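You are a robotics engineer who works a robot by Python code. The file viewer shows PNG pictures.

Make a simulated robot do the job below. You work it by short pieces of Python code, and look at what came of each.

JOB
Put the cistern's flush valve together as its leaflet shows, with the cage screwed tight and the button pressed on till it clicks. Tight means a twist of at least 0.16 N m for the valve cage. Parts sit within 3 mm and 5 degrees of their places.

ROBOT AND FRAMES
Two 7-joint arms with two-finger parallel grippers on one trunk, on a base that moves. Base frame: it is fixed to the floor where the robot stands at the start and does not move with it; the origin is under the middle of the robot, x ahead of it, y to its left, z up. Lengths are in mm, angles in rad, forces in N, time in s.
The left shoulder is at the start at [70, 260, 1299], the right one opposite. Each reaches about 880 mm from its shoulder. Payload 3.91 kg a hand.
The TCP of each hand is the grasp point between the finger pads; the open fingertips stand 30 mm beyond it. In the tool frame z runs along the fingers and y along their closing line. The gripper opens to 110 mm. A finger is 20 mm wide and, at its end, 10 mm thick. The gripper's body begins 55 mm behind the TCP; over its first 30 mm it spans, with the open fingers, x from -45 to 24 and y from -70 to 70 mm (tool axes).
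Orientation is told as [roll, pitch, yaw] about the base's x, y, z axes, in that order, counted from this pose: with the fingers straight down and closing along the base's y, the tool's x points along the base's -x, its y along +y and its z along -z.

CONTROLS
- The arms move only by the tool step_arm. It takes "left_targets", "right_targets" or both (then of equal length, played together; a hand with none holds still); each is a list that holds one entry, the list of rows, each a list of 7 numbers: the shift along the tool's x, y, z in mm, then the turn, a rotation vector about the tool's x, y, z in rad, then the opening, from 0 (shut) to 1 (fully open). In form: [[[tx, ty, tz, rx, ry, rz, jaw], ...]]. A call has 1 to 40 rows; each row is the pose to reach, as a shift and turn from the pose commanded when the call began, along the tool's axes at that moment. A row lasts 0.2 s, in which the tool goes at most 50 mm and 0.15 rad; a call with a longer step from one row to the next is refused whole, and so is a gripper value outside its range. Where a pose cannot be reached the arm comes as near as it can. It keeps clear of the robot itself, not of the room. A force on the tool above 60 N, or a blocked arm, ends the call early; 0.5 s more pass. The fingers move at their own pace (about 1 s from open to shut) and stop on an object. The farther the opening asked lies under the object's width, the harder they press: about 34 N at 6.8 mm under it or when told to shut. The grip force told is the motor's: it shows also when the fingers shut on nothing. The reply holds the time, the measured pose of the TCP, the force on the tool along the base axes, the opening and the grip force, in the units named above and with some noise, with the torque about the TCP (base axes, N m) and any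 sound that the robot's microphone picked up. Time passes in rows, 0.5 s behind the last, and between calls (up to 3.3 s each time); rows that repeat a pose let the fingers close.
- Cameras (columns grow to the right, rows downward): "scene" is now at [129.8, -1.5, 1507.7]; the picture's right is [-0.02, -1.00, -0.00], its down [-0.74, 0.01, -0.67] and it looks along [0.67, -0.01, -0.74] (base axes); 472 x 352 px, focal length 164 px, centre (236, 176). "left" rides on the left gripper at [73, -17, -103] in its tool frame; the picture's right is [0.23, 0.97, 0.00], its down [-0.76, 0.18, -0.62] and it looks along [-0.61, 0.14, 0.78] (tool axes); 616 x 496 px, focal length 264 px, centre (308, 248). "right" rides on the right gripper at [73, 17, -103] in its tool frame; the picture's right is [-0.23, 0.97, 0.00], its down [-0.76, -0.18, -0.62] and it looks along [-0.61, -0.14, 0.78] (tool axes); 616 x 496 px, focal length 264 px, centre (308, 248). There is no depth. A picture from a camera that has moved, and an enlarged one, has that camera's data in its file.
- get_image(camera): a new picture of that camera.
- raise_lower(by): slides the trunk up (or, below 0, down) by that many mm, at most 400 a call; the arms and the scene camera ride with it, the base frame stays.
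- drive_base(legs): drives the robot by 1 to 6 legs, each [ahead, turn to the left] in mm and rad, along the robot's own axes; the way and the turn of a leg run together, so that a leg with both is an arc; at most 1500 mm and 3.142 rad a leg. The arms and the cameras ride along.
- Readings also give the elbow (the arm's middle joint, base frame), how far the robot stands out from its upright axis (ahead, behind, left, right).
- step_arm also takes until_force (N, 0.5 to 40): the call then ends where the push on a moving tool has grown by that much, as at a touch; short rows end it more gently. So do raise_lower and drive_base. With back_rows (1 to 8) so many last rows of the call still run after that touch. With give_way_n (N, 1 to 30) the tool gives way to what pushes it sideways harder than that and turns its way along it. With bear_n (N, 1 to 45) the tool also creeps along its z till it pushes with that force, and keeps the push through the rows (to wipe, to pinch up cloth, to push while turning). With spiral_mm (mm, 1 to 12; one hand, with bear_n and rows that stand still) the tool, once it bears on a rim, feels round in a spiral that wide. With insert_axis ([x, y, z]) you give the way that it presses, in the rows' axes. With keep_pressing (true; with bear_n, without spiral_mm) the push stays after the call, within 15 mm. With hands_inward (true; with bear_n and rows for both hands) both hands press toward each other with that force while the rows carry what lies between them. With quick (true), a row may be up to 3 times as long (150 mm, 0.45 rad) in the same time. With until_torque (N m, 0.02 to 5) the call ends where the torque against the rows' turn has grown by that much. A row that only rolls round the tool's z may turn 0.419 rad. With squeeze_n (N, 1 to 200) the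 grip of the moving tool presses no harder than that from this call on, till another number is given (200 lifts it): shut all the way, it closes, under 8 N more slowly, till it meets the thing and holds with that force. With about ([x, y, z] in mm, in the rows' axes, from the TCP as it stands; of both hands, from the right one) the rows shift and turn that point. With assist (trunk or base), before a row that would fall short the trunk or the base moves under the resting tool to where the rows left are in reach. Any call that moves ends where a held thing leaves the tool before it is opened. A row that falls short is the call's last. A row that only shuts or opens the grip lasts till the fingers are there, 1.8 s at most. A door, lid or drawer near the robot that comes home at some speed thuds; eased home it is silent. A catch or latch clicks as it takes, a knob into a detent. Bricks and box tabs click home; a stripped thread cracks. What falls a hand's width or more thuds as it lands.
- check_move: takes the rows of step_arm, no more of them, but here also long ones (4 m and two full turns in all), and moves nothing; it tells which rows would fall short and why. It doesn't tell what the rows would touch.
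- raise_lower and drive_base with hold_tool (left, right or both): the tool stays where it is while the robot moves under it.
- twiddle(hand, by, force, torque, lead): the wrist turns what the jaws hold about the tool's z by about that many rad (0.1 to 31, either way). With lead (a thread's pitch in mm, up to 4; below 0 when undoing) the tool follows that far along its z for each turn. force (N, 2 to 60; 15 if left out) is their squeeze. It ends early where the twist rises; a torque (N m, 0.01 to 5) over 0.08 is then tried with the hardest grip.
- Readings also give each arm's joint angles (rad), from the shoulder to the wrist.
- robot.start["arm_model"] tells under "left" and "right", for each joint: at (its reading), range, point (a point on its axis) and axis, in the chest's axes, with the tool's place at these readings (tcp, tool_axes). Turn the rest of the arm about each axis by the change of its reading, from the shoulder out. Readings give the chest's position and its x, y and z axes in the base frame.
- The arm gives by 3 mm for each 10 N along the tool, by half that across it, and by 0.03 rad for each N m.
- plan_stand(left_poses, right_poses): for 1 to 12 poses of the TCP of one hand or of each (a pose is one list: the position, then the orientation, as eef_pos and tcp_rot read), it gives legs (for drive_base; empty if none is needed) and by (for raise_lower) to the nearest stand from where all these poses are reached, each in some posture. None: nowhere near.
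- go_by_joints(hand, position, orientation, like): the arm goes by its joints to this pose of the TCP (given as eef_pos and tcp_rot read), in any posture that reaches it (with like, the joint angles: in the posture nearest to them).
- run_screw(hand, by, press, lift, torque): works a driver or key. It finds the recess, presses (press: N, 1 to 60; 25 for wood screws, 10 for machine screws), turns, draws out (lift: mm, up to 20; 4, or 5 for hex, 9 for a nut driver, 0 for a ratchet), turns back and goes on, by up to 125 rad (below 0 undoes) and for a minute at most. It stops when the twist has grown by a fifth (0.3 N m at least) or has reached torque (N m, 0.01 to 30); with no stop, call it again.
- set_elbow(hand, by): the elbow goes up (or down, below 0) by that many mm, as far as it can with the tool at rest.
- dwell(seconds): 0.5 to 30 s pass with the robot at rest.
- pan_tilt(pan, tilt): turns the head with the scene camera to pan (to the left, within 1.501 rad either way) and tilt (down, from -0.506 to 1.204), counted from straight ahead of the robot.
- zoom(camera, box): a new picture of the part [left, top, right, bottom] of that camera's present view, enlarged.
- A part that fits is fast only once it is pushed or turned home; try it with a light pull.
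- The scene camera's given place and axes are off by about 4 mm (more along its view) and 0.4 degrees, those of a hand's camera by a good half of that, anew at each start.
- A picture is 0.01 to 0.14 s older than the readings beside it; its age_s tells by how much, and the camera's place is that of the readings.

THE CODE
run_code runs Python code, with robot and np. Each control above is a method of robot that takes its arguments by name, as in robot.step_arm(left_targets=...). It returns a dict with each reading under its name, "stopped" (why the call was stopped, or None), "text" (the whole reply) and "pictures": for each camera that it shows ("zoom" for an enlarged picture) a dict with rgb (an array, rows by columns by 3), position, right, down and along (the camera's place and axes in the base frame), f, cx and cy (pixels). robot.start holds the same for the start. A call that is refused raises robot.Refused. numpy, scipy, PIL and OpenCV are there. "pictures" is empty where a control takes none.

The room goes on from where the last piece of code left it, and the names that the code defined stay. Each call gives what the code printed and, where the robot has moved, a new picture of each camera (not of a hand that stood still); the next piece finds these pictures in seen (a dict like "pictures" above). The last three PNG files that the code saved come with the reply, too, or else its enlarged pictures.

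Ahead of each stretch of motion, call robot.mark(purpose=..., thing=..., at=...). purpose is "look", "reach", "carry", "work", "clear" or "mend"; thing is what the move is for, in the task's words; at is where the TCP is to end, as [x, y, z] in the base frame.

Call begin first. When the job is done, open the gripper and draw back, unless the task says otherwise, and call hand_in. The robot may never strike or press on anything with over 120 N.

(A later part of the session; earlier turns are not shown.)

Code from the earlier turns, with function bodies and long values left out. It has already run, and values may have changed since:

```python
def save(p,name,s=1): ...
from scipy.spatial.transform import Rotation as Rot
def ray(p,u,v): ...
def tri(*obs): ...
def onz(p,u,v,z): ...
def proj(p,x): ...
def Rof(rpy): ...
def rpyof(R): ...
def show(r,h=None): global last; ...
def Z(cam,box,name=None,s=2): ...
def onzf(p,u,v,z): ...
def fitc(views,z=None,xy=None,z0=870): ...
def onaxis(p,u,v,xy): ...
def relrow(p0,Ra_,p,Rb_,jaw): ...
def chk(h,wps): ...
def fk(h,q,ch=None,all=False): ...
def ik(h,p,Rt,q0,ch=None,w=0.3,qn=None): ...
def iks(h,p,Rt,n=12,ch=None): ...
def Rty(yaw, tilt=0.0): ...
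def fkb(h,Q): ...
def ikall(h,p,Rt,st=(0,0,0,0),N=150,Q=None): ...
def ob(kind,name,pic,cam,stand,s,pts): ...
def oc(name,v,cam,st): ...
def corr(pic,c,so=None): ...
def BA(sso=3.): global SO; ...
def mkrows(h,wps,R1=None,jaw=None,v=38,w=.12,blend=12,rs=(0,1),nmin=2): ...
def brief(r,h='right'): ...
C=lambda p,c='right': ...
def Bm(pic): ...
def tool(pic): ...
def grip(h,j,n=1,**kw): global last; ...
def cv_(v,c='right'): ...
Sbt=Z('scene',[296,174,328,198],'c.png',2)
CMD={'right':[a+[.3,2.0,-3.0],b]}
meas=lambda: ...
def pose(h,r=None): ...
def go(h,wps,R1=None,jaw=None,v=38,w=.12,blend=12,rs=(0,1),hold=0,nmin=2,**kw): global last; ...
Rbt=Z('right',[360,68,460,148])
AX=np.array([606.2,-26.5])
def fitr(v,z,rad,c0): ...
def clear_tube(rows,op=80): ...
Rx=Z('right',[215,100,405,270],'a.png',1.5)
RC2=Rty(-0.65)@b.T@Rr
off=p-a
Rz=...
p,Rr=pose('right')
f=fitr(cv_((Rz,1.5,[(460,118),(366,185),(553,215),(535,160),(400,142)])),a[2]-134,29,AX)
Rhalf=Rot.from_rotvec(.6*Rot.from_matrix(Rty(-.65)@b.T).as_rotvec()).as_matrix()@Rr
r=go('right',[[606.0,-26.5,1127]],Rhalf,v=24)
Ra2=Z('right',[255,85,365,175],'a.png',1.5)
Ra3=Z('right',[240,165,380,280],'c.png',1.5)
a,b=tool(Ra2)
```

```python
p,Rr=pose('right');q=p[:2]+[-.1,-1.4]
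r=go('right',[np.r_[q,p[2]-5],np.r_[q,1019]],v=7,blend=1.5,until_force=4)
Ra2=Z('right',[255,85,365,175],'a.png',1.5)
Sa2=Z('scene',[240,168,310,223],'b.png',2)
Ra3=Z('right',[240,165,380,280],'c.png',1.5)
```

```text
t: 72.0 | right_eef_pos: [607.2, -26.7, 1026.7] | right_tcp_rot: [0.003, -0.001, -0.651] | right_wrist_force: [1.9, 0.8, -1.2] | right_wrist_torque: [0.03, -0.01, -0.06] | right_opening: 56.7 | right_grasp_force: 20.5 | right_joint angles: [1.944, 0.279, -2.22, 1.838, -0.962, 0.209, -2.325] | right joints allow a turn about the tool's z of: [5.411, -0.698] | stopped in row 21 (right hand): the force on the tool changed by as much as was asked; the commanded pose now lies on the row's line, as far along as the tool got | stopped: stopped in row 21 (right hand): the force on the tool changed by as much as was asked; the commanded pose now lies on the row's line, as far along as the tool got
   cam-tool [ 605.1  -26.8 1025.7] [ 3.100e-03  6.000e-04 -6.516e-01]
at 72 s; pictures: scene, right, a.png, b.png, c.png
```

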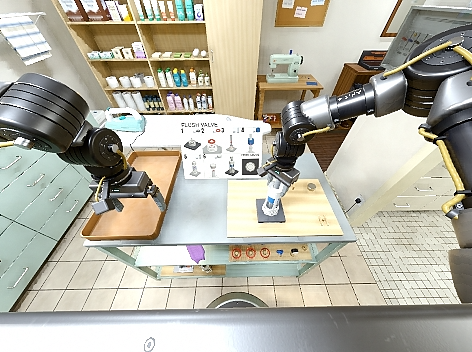

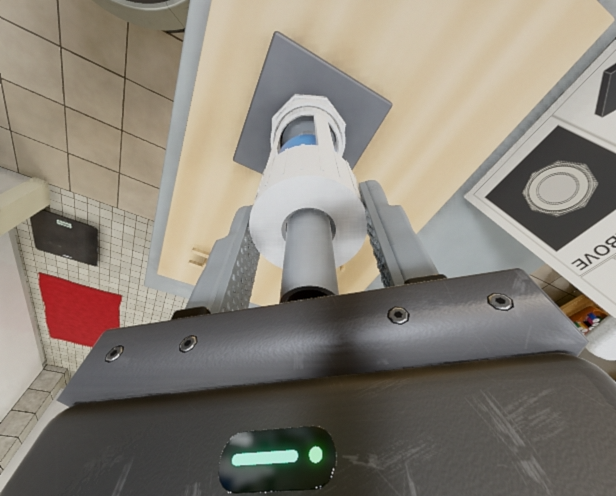

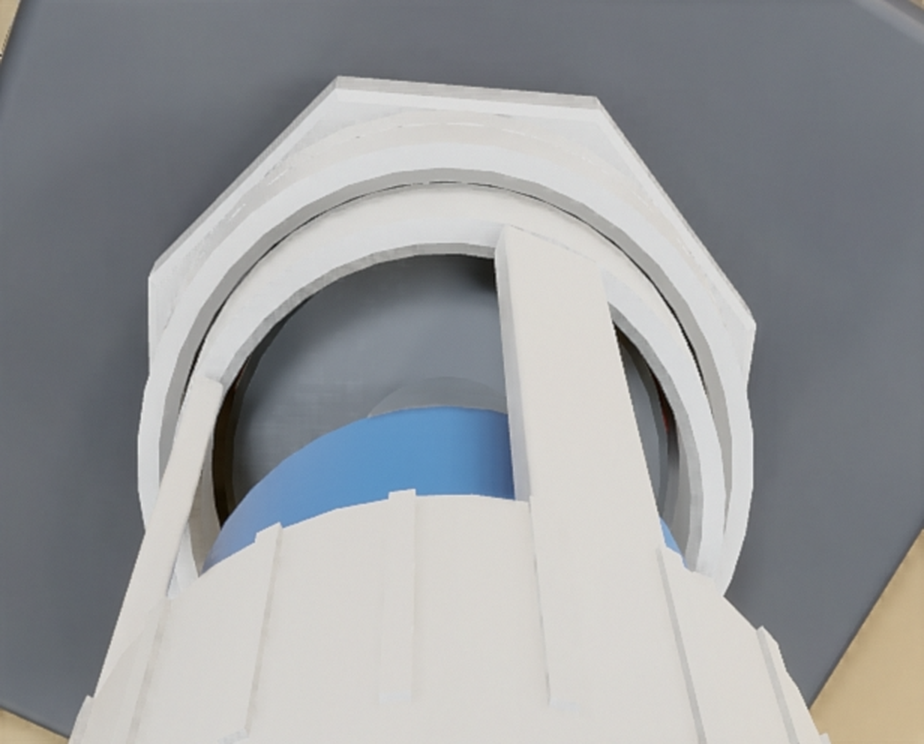

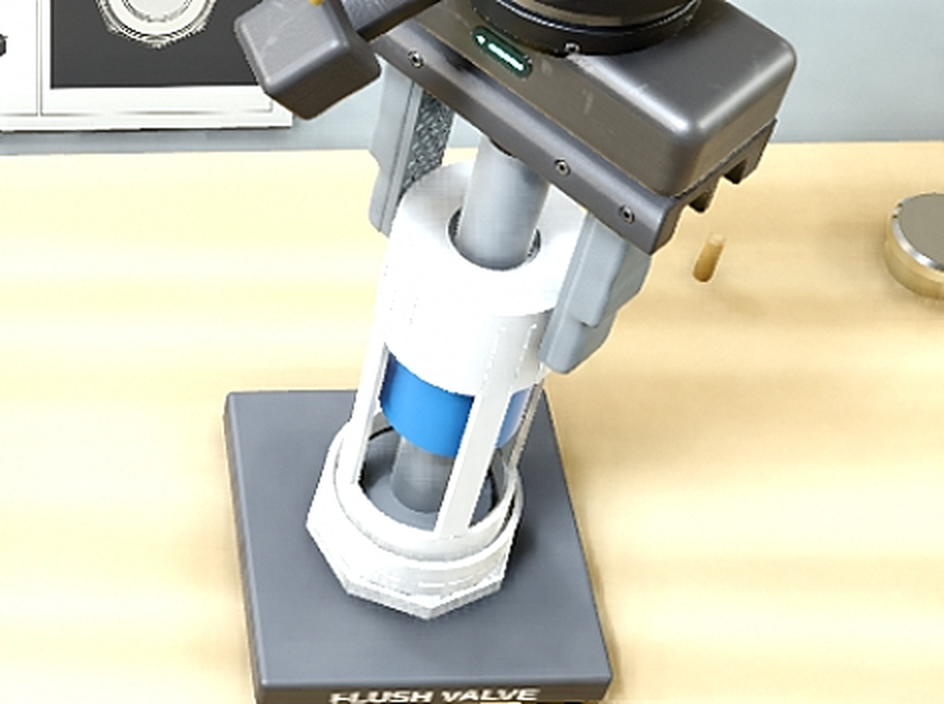

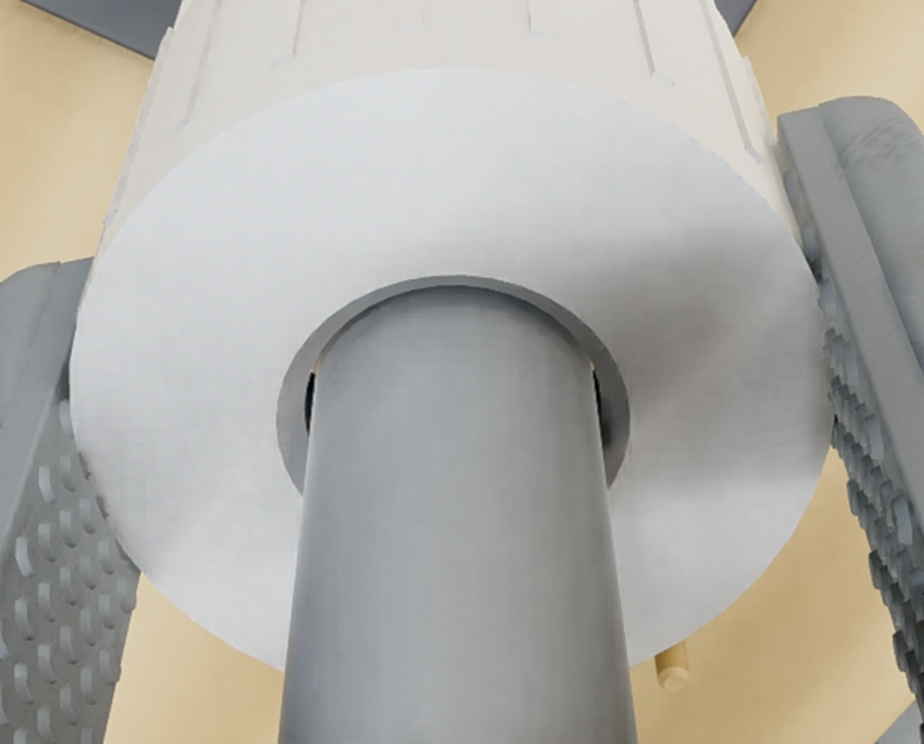

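```python
robot.mark(purpose='work',thing='valve cage',at=[606,-27,1019])
ang=np.cumsum([.08,.16]+[.24]*20+[.12,.05]);print(ang[-1])
rows=[[0,0,0,0,0,float(t),0] for t in ang]
print(robot.check_move(right_targets=[rows])['text'])
r=robot.step_arm(right_targets=[rows],bear_n=4,until_torque=0.15,about=[.5,-.1,0]);last=r;brief(r)
CMD['right']=list(meas());print(CMD['right'][0],rpyof(CMD['right'][1]))
Ra2=Z('right',[255,85,365,175],'a.png',1.5)
Sa2=Z('scene',[240,168,310,223],'b.png',2)
```

```text
5.210000000000003
every row is in reach
t: 77.1 | right_eef_pos: [606.6, -26.4, 1022.4] | right_tcp_rot: [0.001, -0.002, 0.426] | right_wrist_force: [1.9, 1.6, 2.4] | right_wrist_torque: [-0.07, 0.04, 0.02] | right_opening: 56.7 | right_grasp_force: 19.7 | right_joint angles: [1.614, 0.389, -1.669, 1.763, -1.482, 0.023, 2.747] | right joints allow a turn about the tool's z of: [0.175, -5.934] | stopped: None
[ 606.74940225  -25.83851411 1023.60320758] [ 9.35335650e-04 -2.61091972e-04  4.28414265e-01]
at 77 s; pictures: scene, right, a.png, b.png
```

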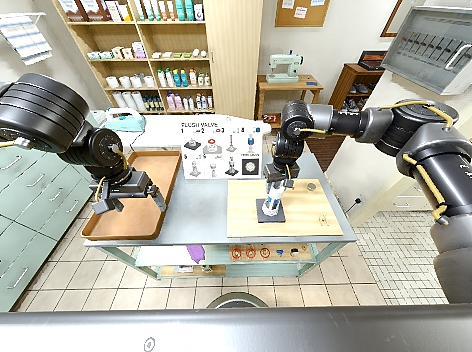

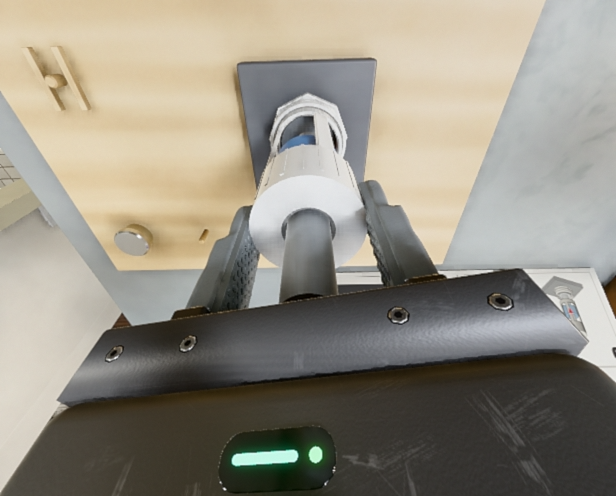

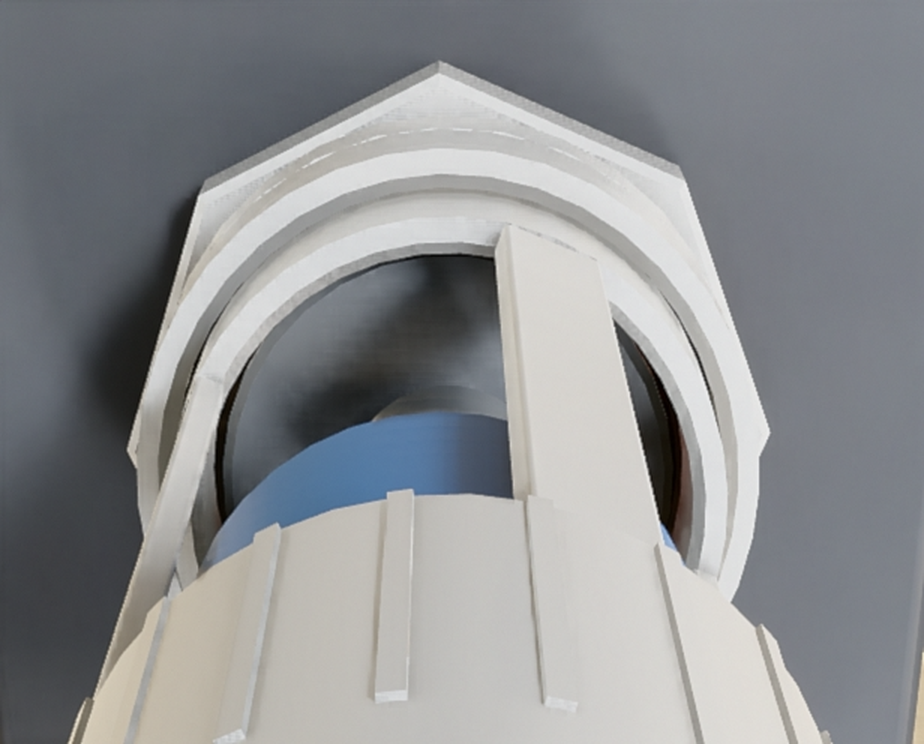

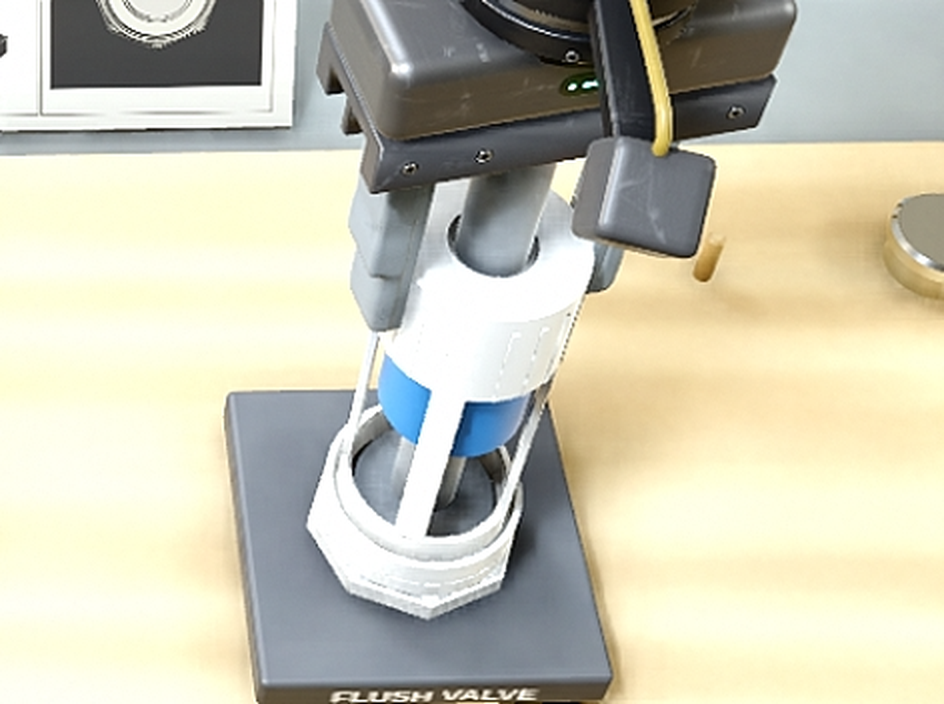

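```python
def stroke(back,fwd,sq=8,tq=.08,step=.2):
    global last
    j=70/110
    n=int(np.ceil((back-.4)/.4));an=np.cumsum([.2]+[(back-.4)/n]*n+[.2])
    rows=[[0,0,0,0,0,0,j]]+[[0,0,0,0,0,-float(t),j] for t in an]+[[0,0,0,0,0,-float(back),0]]
    r=robot.step_arm(right_targets=[rows],squeeze_n=sq,about=[.5,-.1,0]);last=r;brief(r)
    if r['stopped']: return r
    n=int(np.ceil((fwd-.2)/step));an=np.cumsum([.1]+[(fwd-.2)/n]*n+[.1])
    r=robot.step_arm(right_targets=[[[0,0,0,0,0,float(t),0] for t in an]],bear_n=2,until_torque=tq,about=[.5,-.1,0]);last=r;brief(r)
    CMD['right']=list(meas());print(CMD['right'][0],rpyof(CMD['right'][1]))
    return r
r=stroke(5.1,5.0)
Ra2=Z('right',[255,85,365,175],'a.png',1.5)
Sa2=Z('scene',[240,168,310,223],'b.png',2)
```

```text
t: 82.1 | right_eef_pos: [606.2, -25.7, 1021.2] | right_tcp_rot: [0.001, -0.002, -0.761] | right_wrist_force: [3.2, 0.9, 0.4] | right_wrist_torque: [0.0, 0.07, 0.01] | right_opening: 57.5 | right_grasp_force: 5.4 | right_joint angles: [1.936, 0.278, -2.224, 1.834, -0.958, 0.202, -2.217] | right joints allow a turn about the tool's z of: [5.236, -0.873] | stopped: None
t: 86.9 | right_eef_pos: [605.4, -26.5, 1017.6] | right_tcp_rot: [-0.003, 0.001, 1.645] | right_wrist_force: [-0.3, 0.4, 1.5] | right_wrist_torque: [0.05, -0.01, -0.03] | right_opening: 56.5 | right_grasp_force: 4.7 | right_joint angles: [1.653, 0.382, -1.751, 1.773, -1.41, 0.042, 1.543] | right joints allow a turn about the tool's z of: [1.396, -4.712] | stopped in row 22 (right hand): the torque grew by the amount asked; the commanded pose is now the measured one | stopped: stopped in row 22 (right hand): the torque grew by the amount asked; the commanded pose is now the measured one
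[ 605.54608514  -27.66471427 1017.78318397] [-1.95253108e-03  6.88078844e-04  1.64771569e+00]
at 87 s; pictures: scene, right, a.png, b.png
```

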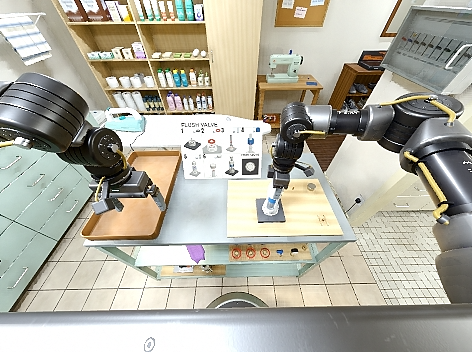

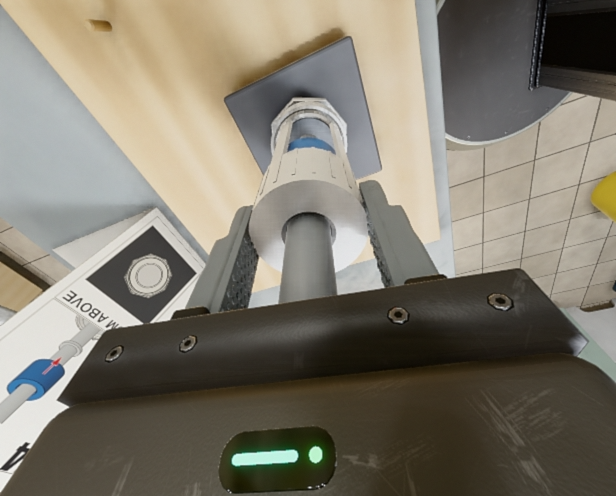

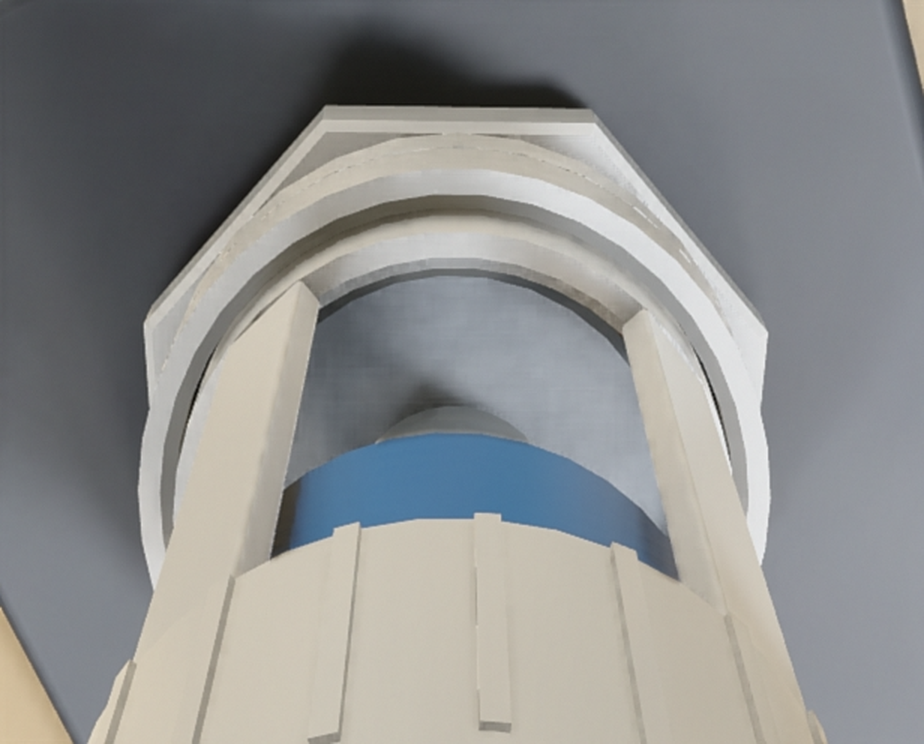

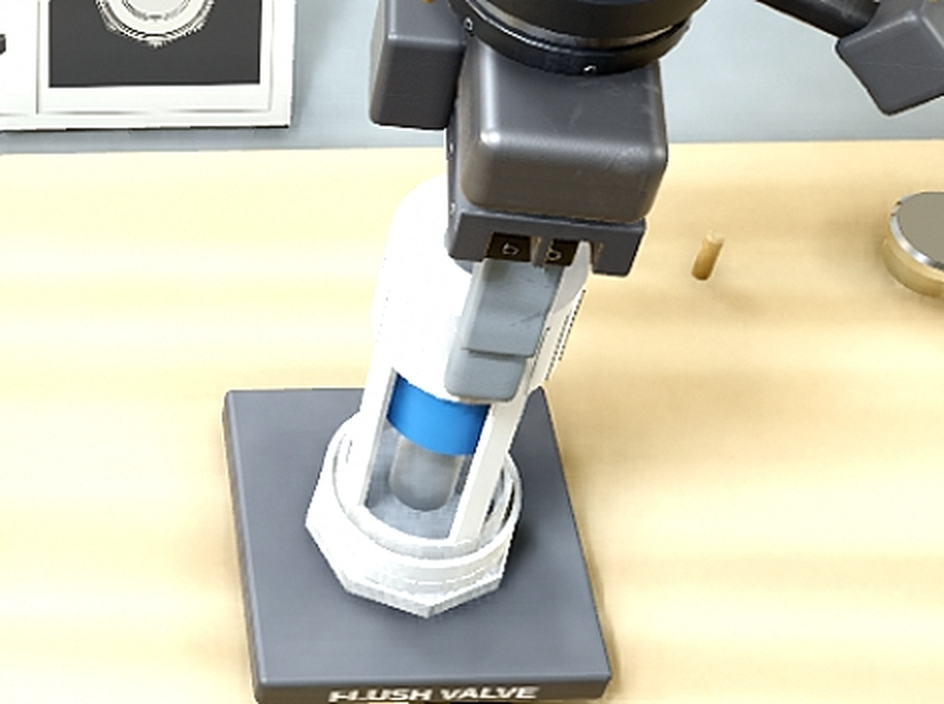

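```python
rows=[[0,0,0,0,0,0,0]]*2+[[0,0,0,0,0,0.025*i,0] for i in range(1,15)]
r=robot.step_arm(right_targets=[rows],squeeze_n=20,until_torque=0.22,about=[.5,-.1,0]);last=r;brief(r)
CMD['right']=list(meas());print(CMD['right'][0],rpyof(CMD['right'][1]))
Ra2=Z('right',[255,85,365,175],'a.png',1.5)
Sa2=Z('scene',[240,168,310,223],'b.png',2)
```

```text
t: 88.4 | right_eef_pos: [605.5, -26.5, 1017.7] | right_tcp_rot: [-0.003, 0.003, 1.611] | right_wrist_force: [-0.1, -0.8, 0.3] | right_wrist_torque: [-0.02, 0.03, -0.14] | right_opening: 56.3 | right_grasp_force: 19.2 | right_joint angles: [1.688, 0.375, -1.819, 1.78, -1.349, 0.061, 1.59] | right joints allow a turn about the tool's z of: [1.396, -4.712] | stopped in row 5 (right hand): the torque grew by the amount asked; the commanded pose is now the measured one | stopped: stopped in row 5 (right hand): the torque grew by the amount asked; the commanded pose is now the measured one
[ 605.7097745   -27.58079277 1018.18838603] [-3.97048505e-03  1.09569480e-03  1.61039394e+00]
at 88 s; pictures: scene, a.png, b.png
```

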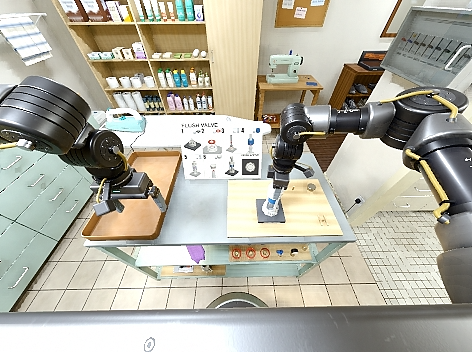

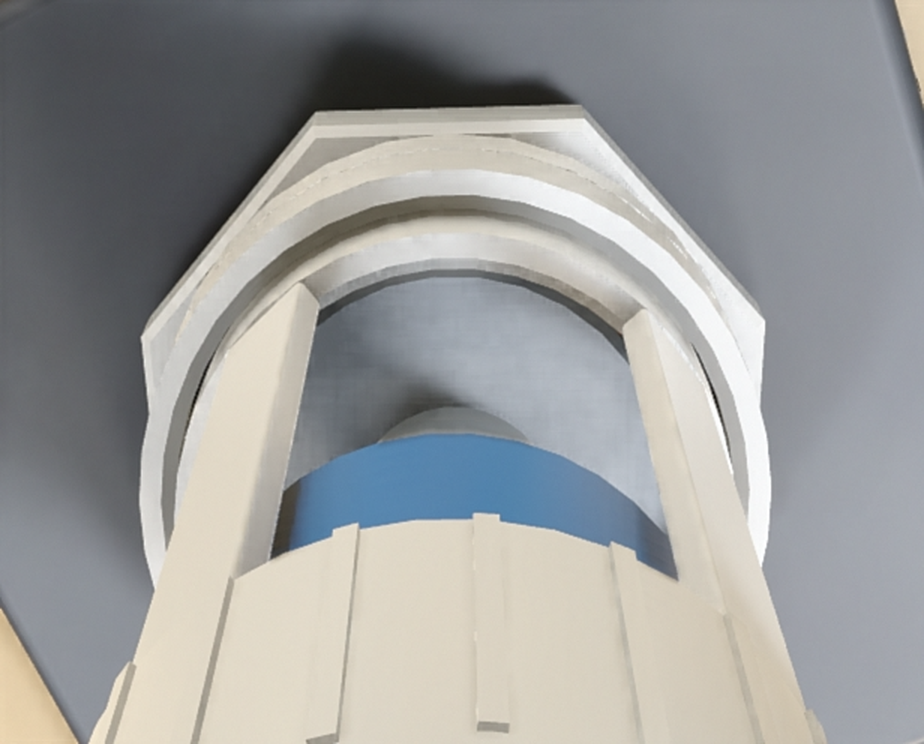

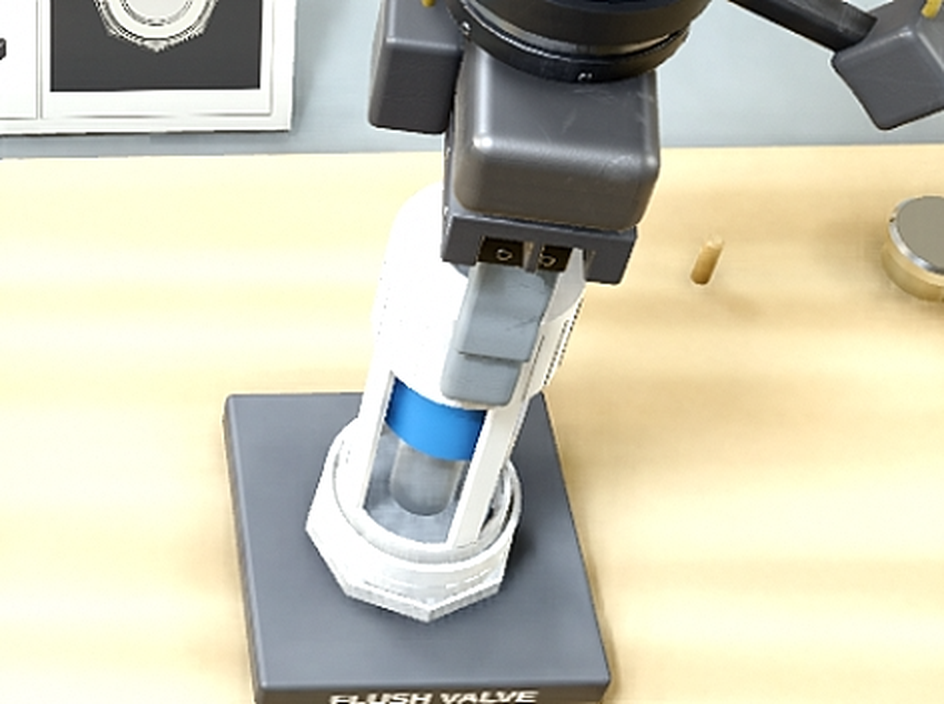

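```python
a,b=tool(Ra2)
rim=fitc([cv_((Ra2,1.5,[(140,495),(455,169),(771,495),(160,590),(762,560),(230,265),(680,263)]))],z=879.9);print('rim',rim)
print('ring top',fitc([cv_((Ra2,1.5,[(303,281),(380,243),(455,233),(540,247),(640,308),(176,500),(733,478)]))],xy=rim[0][:2],z0=886))
Ra3=Z('right',[240,165,380,280],'c.png',1.5)
x=Z('scene',[220,153,244,180],'b.png',2)
x=Z('right',[235,25,395,185],'a.png',1.5)
```

```text
rim (array([606.1, -27.2, 879.9,  33.4]), 0.14)
ring top (array([606.1, -27.2, 887.5,  29. ]), 0.12)
at 88 s; pictures: c.png, b.png, a.png
```

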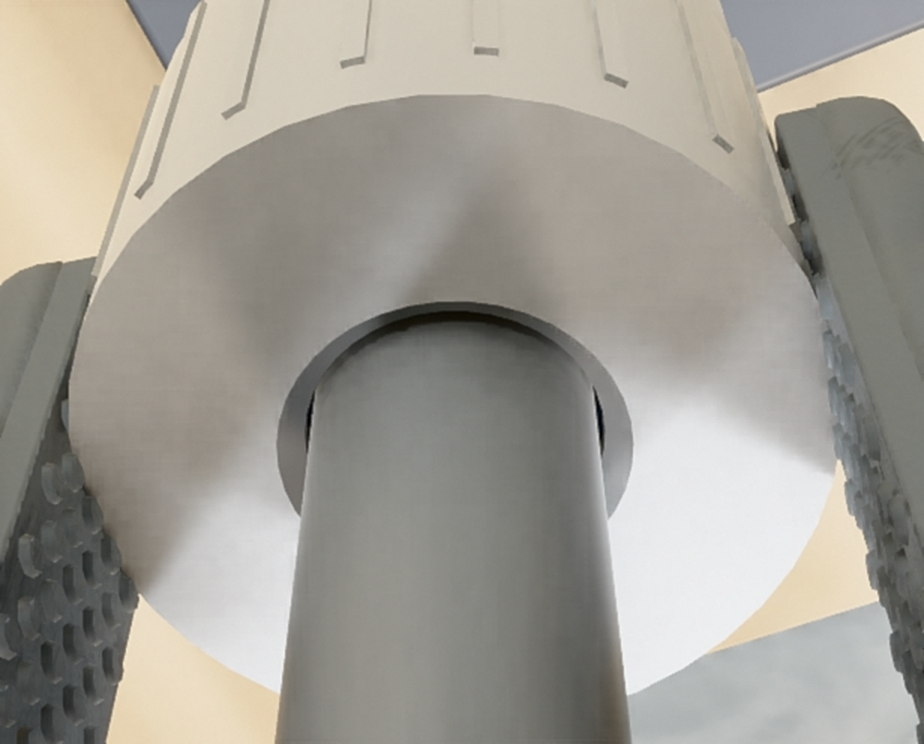

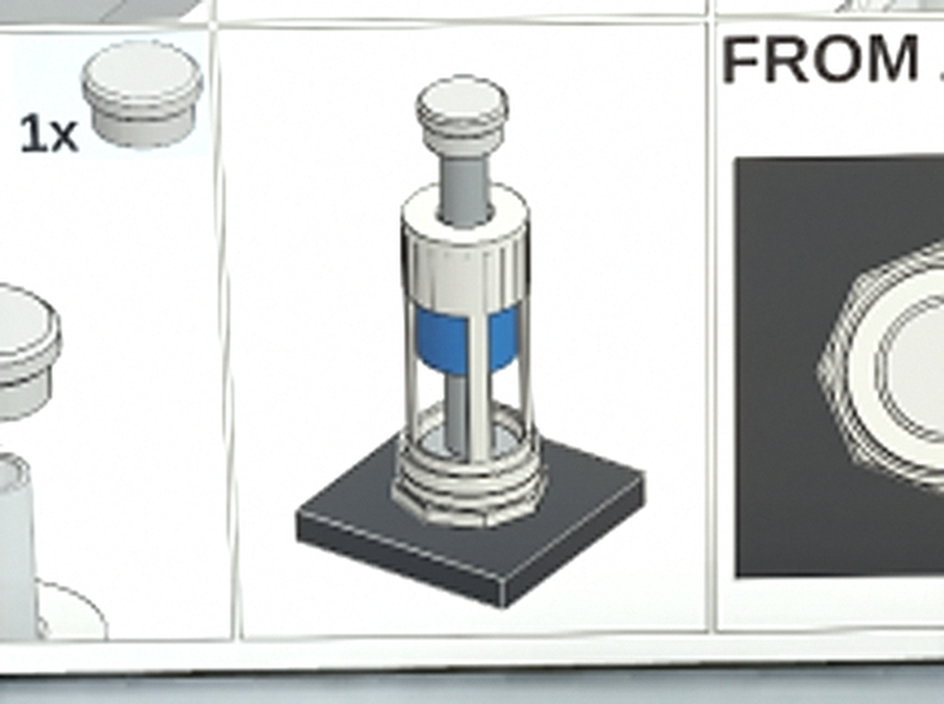

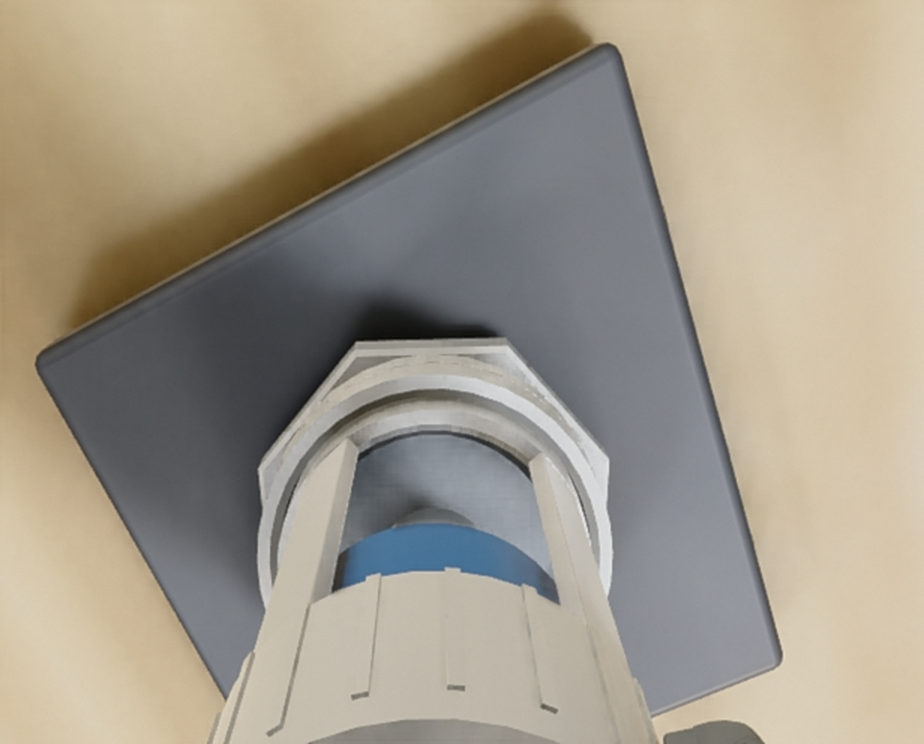

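```python
rows=[[0,0,0,0,0,t,0] for t in (.008,.015,.02,.02)]
r=robot.step_arm(right_targets=[rows],about=[.5,-.1,0]);last=r;brief(r)
CMD['right']=list(meas());print(CMD['right'][0],rpyof(CMD['right'][1]))
g=robot.get_image(camera='right');print(g['text'])
Ra2=Z('right',[255,85,365,175],'a.png',1.5)
```

```text
t: 89.2 | right_eef_pos: [605.5, -26.5, 1017.7] | right_tcp_rot: [-0.004, -0.001, 1.607] | right_wrist_force: [-1.4, -0.6, 1.0] | right_wrist_torque: [0.05, -0.01, 0.21] | right_opening: 56.3 | right_grasp_force: 18.9 | right_joint angles: [1.744, 0.365, -1.902, 1.792, -1.271, 0.096, 1.611] | right joints allow a turn about the tool's z of: [1.396, -4.712] | stopped: None
[ 605.66173637  -27.50696872 1018.13421061] [-3.02842844e-03 -1.12588826e-03  1.60689531e+00]
taken
at 89 s; pictures: scene, a.png
```

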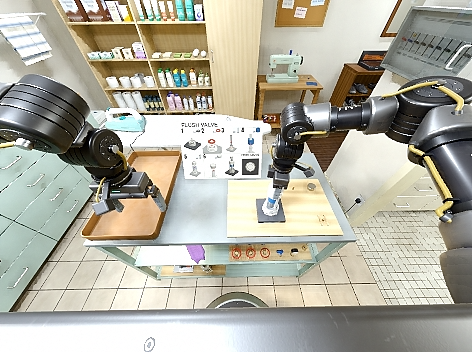

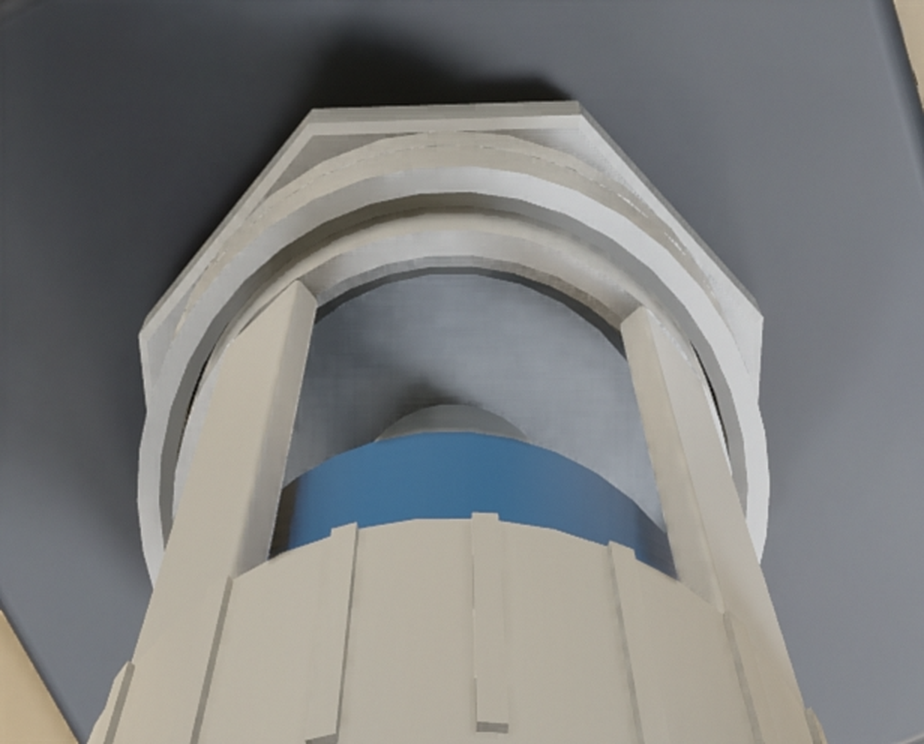

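```python
rows=[[0,0,0,0,0,t,0] for t in (.006,.012)]
r=robot.step_arm(right_targets=[rows],about=[.5,-.1,0]);last=r;brief(r)
CMD['right']=list(meas());print(CMD['right'][0],rpyof(CMD['right'][1]))
Ra2=Z('right',[255,85,365,175],'a.png',1.5)
save(Rbt,'b.png',1.5)
print(r['chest position'])
```

```text
t: 89.8 | right_eef_pos: [605.5, -26.5, 1017.6] | right_tcp_rot: [-0.002, -0.002, 1.595] | right_wrist_force: [-0.9, -0.6, 0.9] | right_wrist_torque: [0.02, 0.01, 0.19] | right_opening: 56.2 | right_grasp_force: 18.6 | right_joint angles: [1.77, 0.353, -1.96, 1.798, -1.216, 0.108, 1.634] | right joints allow a turn about the tool's z of: [1.396, -4.712] | stopped: None
[ 606.28047037  -27.43941048 1017.14436914] [-2.56096561e-03 -1.37531049e-03  1.59646943e+00]
[75.0, 9.0, 1300.8]
at 90 s; pictures: scene, a.png, b.png
```

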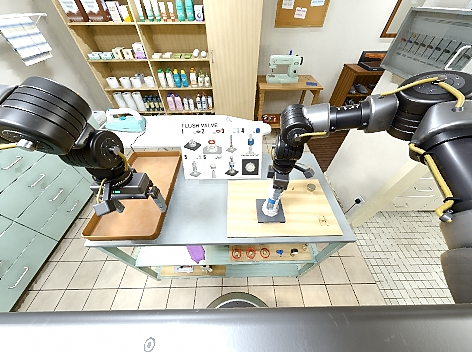

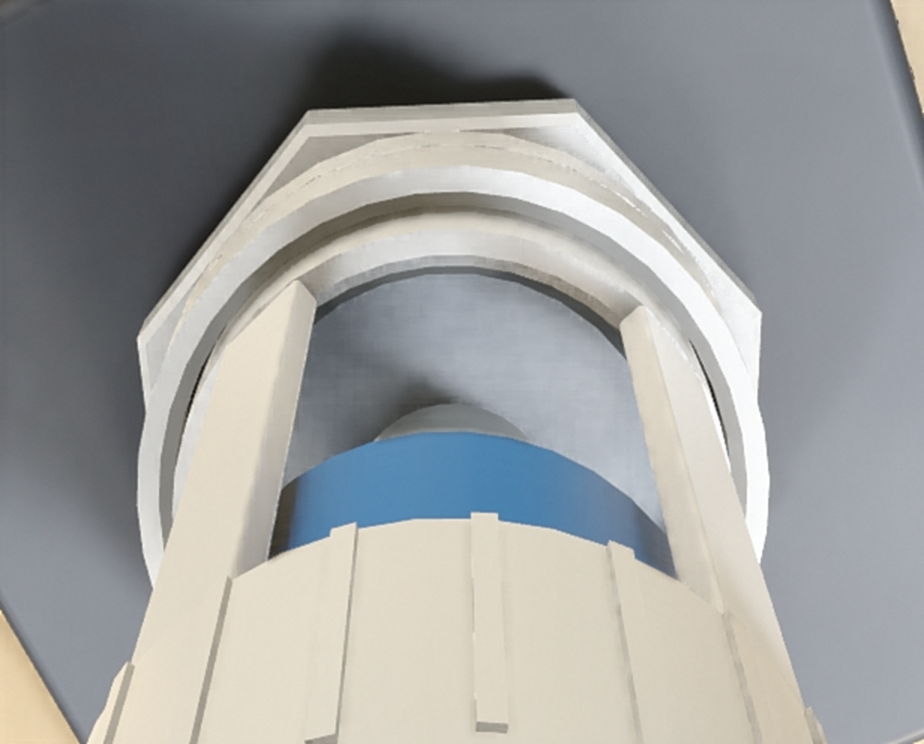

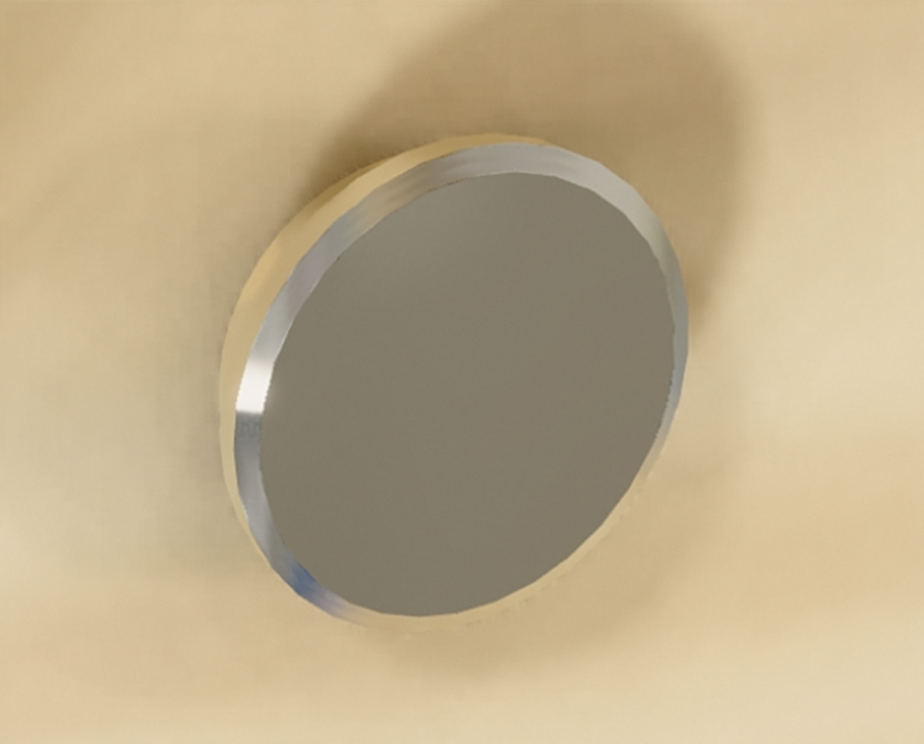

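```python
rows=[[0,0,0,0,0,0.02*i,0] for i in range(1,6)]
r=robot.step_arm(right_targets=[rows],about=[.5,-.1,0],until_torque=0.12);last=r;brief(r)
CMD['right']=list(meas());print(CMD['right'][0],rpyof(CMD['right'][1]))
Ra2=Z('right',[255,85,365,175],'a.png',1.5)
Sa2=Z('scene',[240,168,310,223],'b.png',2)
bt=cv_((Rbt,1.5,[(260,450),(520,172),(676,345),(420,616),(340,260),(600,528),(312,580),(635,228)]))
print(fitc([bt,cv_((Sbt,2,[(357,330),(440,269),(588,380),(500,438)]),'scene')],z0=850),fitc([bt],z=852))
```

```text
t: 91.4 | right_eef_pos: [605.4, -26.6, 1017.6] | right_tcp_rot: [-0.002, -0.002, 1.498] | right_wrist_force: [0.0, -0.5, 1.9] | right_wrist_torque: [-0.02, 0.0, 0.28] | right_opening: 56.2 | right_grasp_force: 17.9 | right_joint angles: [1.775, 0.351, -1.969, 1.799, -1.21, 0.112, 1.733] | right joints allow a turn about the tool's z of: [1.222, -4.887] | stopped: None
[ 604.88762789  -28.05908046 1017.7541876 ] [-1.54566101e-03 -3.80560016e-04  1.49993242e+00]
(array([ 785.1, -224.2,  853. ,   18.9]), 0.36) (array([ 784.9, -224.9,  852. ,   19. ]), 0.12)
at 91 s; pictures: scene, right, a.png, b.png
```

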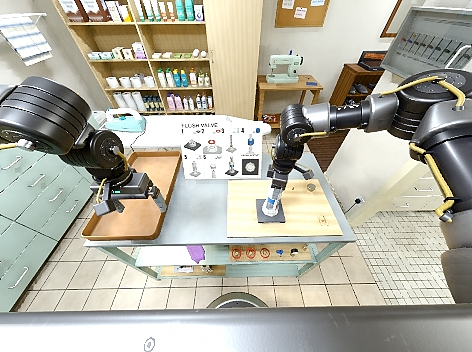

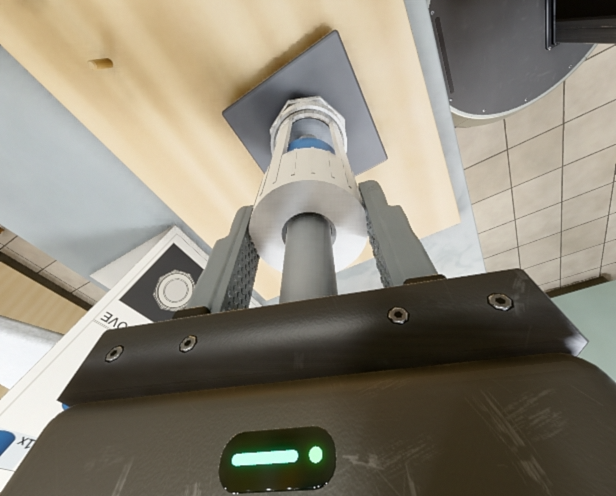

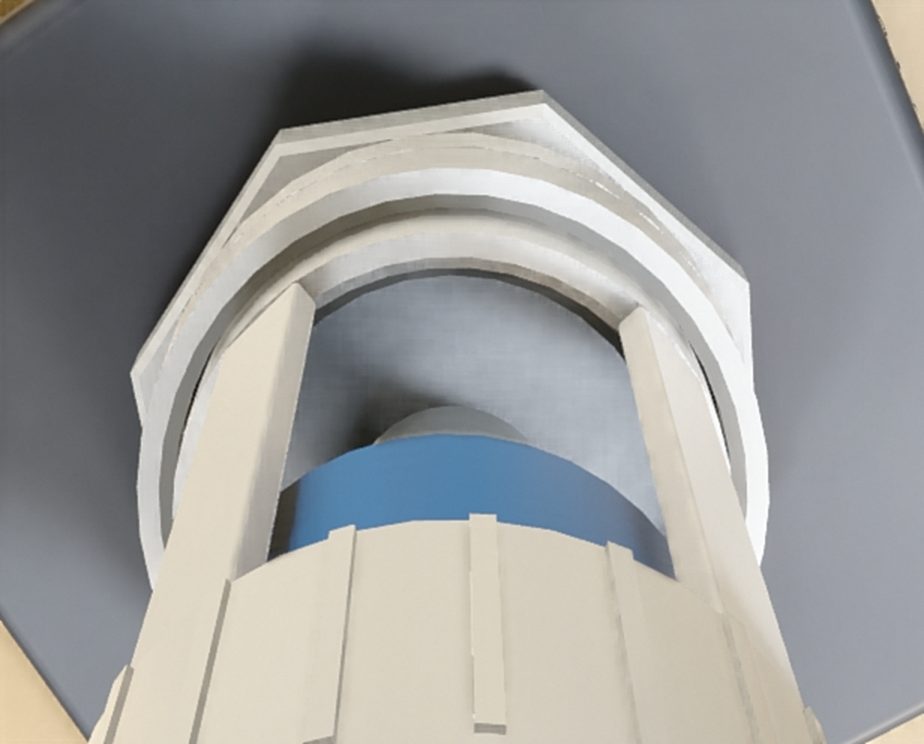

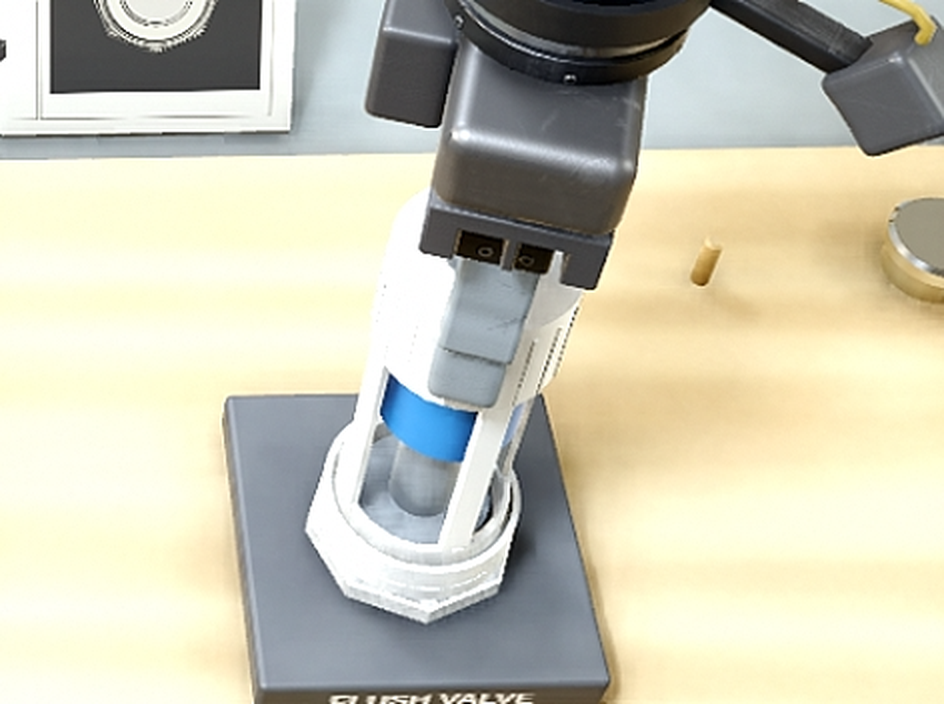

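```python
RB=Rty(1.8);BT=np.array([785.,-224.6])
p,Rr=pose('right')
wps=[p+65*Rr[:,0]+[0,0,30],np.r_[BT+[-20,8],1000],np.r_[BT,900]]
rows=mkrows('right',wps,RB,blend=18,rs=(.3,.9));print(clear_tube(rows,72))
ck=robot.check_move(right_targets=[rows+[relrow(p,Rr,np.r_[BT,868],RB,0)]]);print(ck['text'])
if ck['text'].startswith('every row'):
    robot.mark(purpose='clear',thing='valve cage',at=list(map(float,wps[0].round())))
    r=grip('right',72/110)
    robot.mark(purpose='reach',thing='button',at=[785,-225,870])
    r=go('right',wps,RB,blend=18,rs=(.3,.9))
    Rb1=Z('right',[225,125,395,265],'a.png',1.5)
    Sb1=Z('scene',[240,165,330,227],'b.png',2)
```

```text
[12, 20, 29, 37, 44, 61, 85, 116, 148, 168, 176, 181, 184, 186]
every row is in reach
t: 91.9 | right_eef_pos: [605.7, -26.5, 1017.3] | right_tcp_rot: [-0.001, -0.002, 1.491] | right_wrist_force: [1.0, 0.3, 0.2] | right_mean force: [-0.1, -0.1, 0.8] | right_wrist_torque: [-0.01, 0.01, 0.02] | right_opening: 72.5 | right_grasp_force: 0.0 | right_joint angles: [1.775, 0.351, -1.967, 1.798, -1.211, 0.112, 1.74] | right joints allow a turn about the tool's z of: [1.222, -4.887] | stopped: None
t: 95.2 | right_eef_pos: [783.8, -227.6, 900.6] | right_tcp_rot: [-0.004, -0.002, 1.786] | right_wrist_force: [-1.1, -0.3, -0.8] | right_wrist_torque: [0.02, 0.01, -0.03] | right_opening: 72.5 | right_grasp_force: 0.0 | right_joint angles: [1.527, 0.476, -2.18, 0.913, -1.023, 0.335, 0.559] | right joints allow a turn about the tool's z of: [2.967, -3.84] | stopped: None
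   cam-tool [ 782.8 -227.9  899.8] [-2.8000e-03  2.0000e-04  1.7876e+00]
at 95 s; pictures: scene, right, a.png, b.png
```

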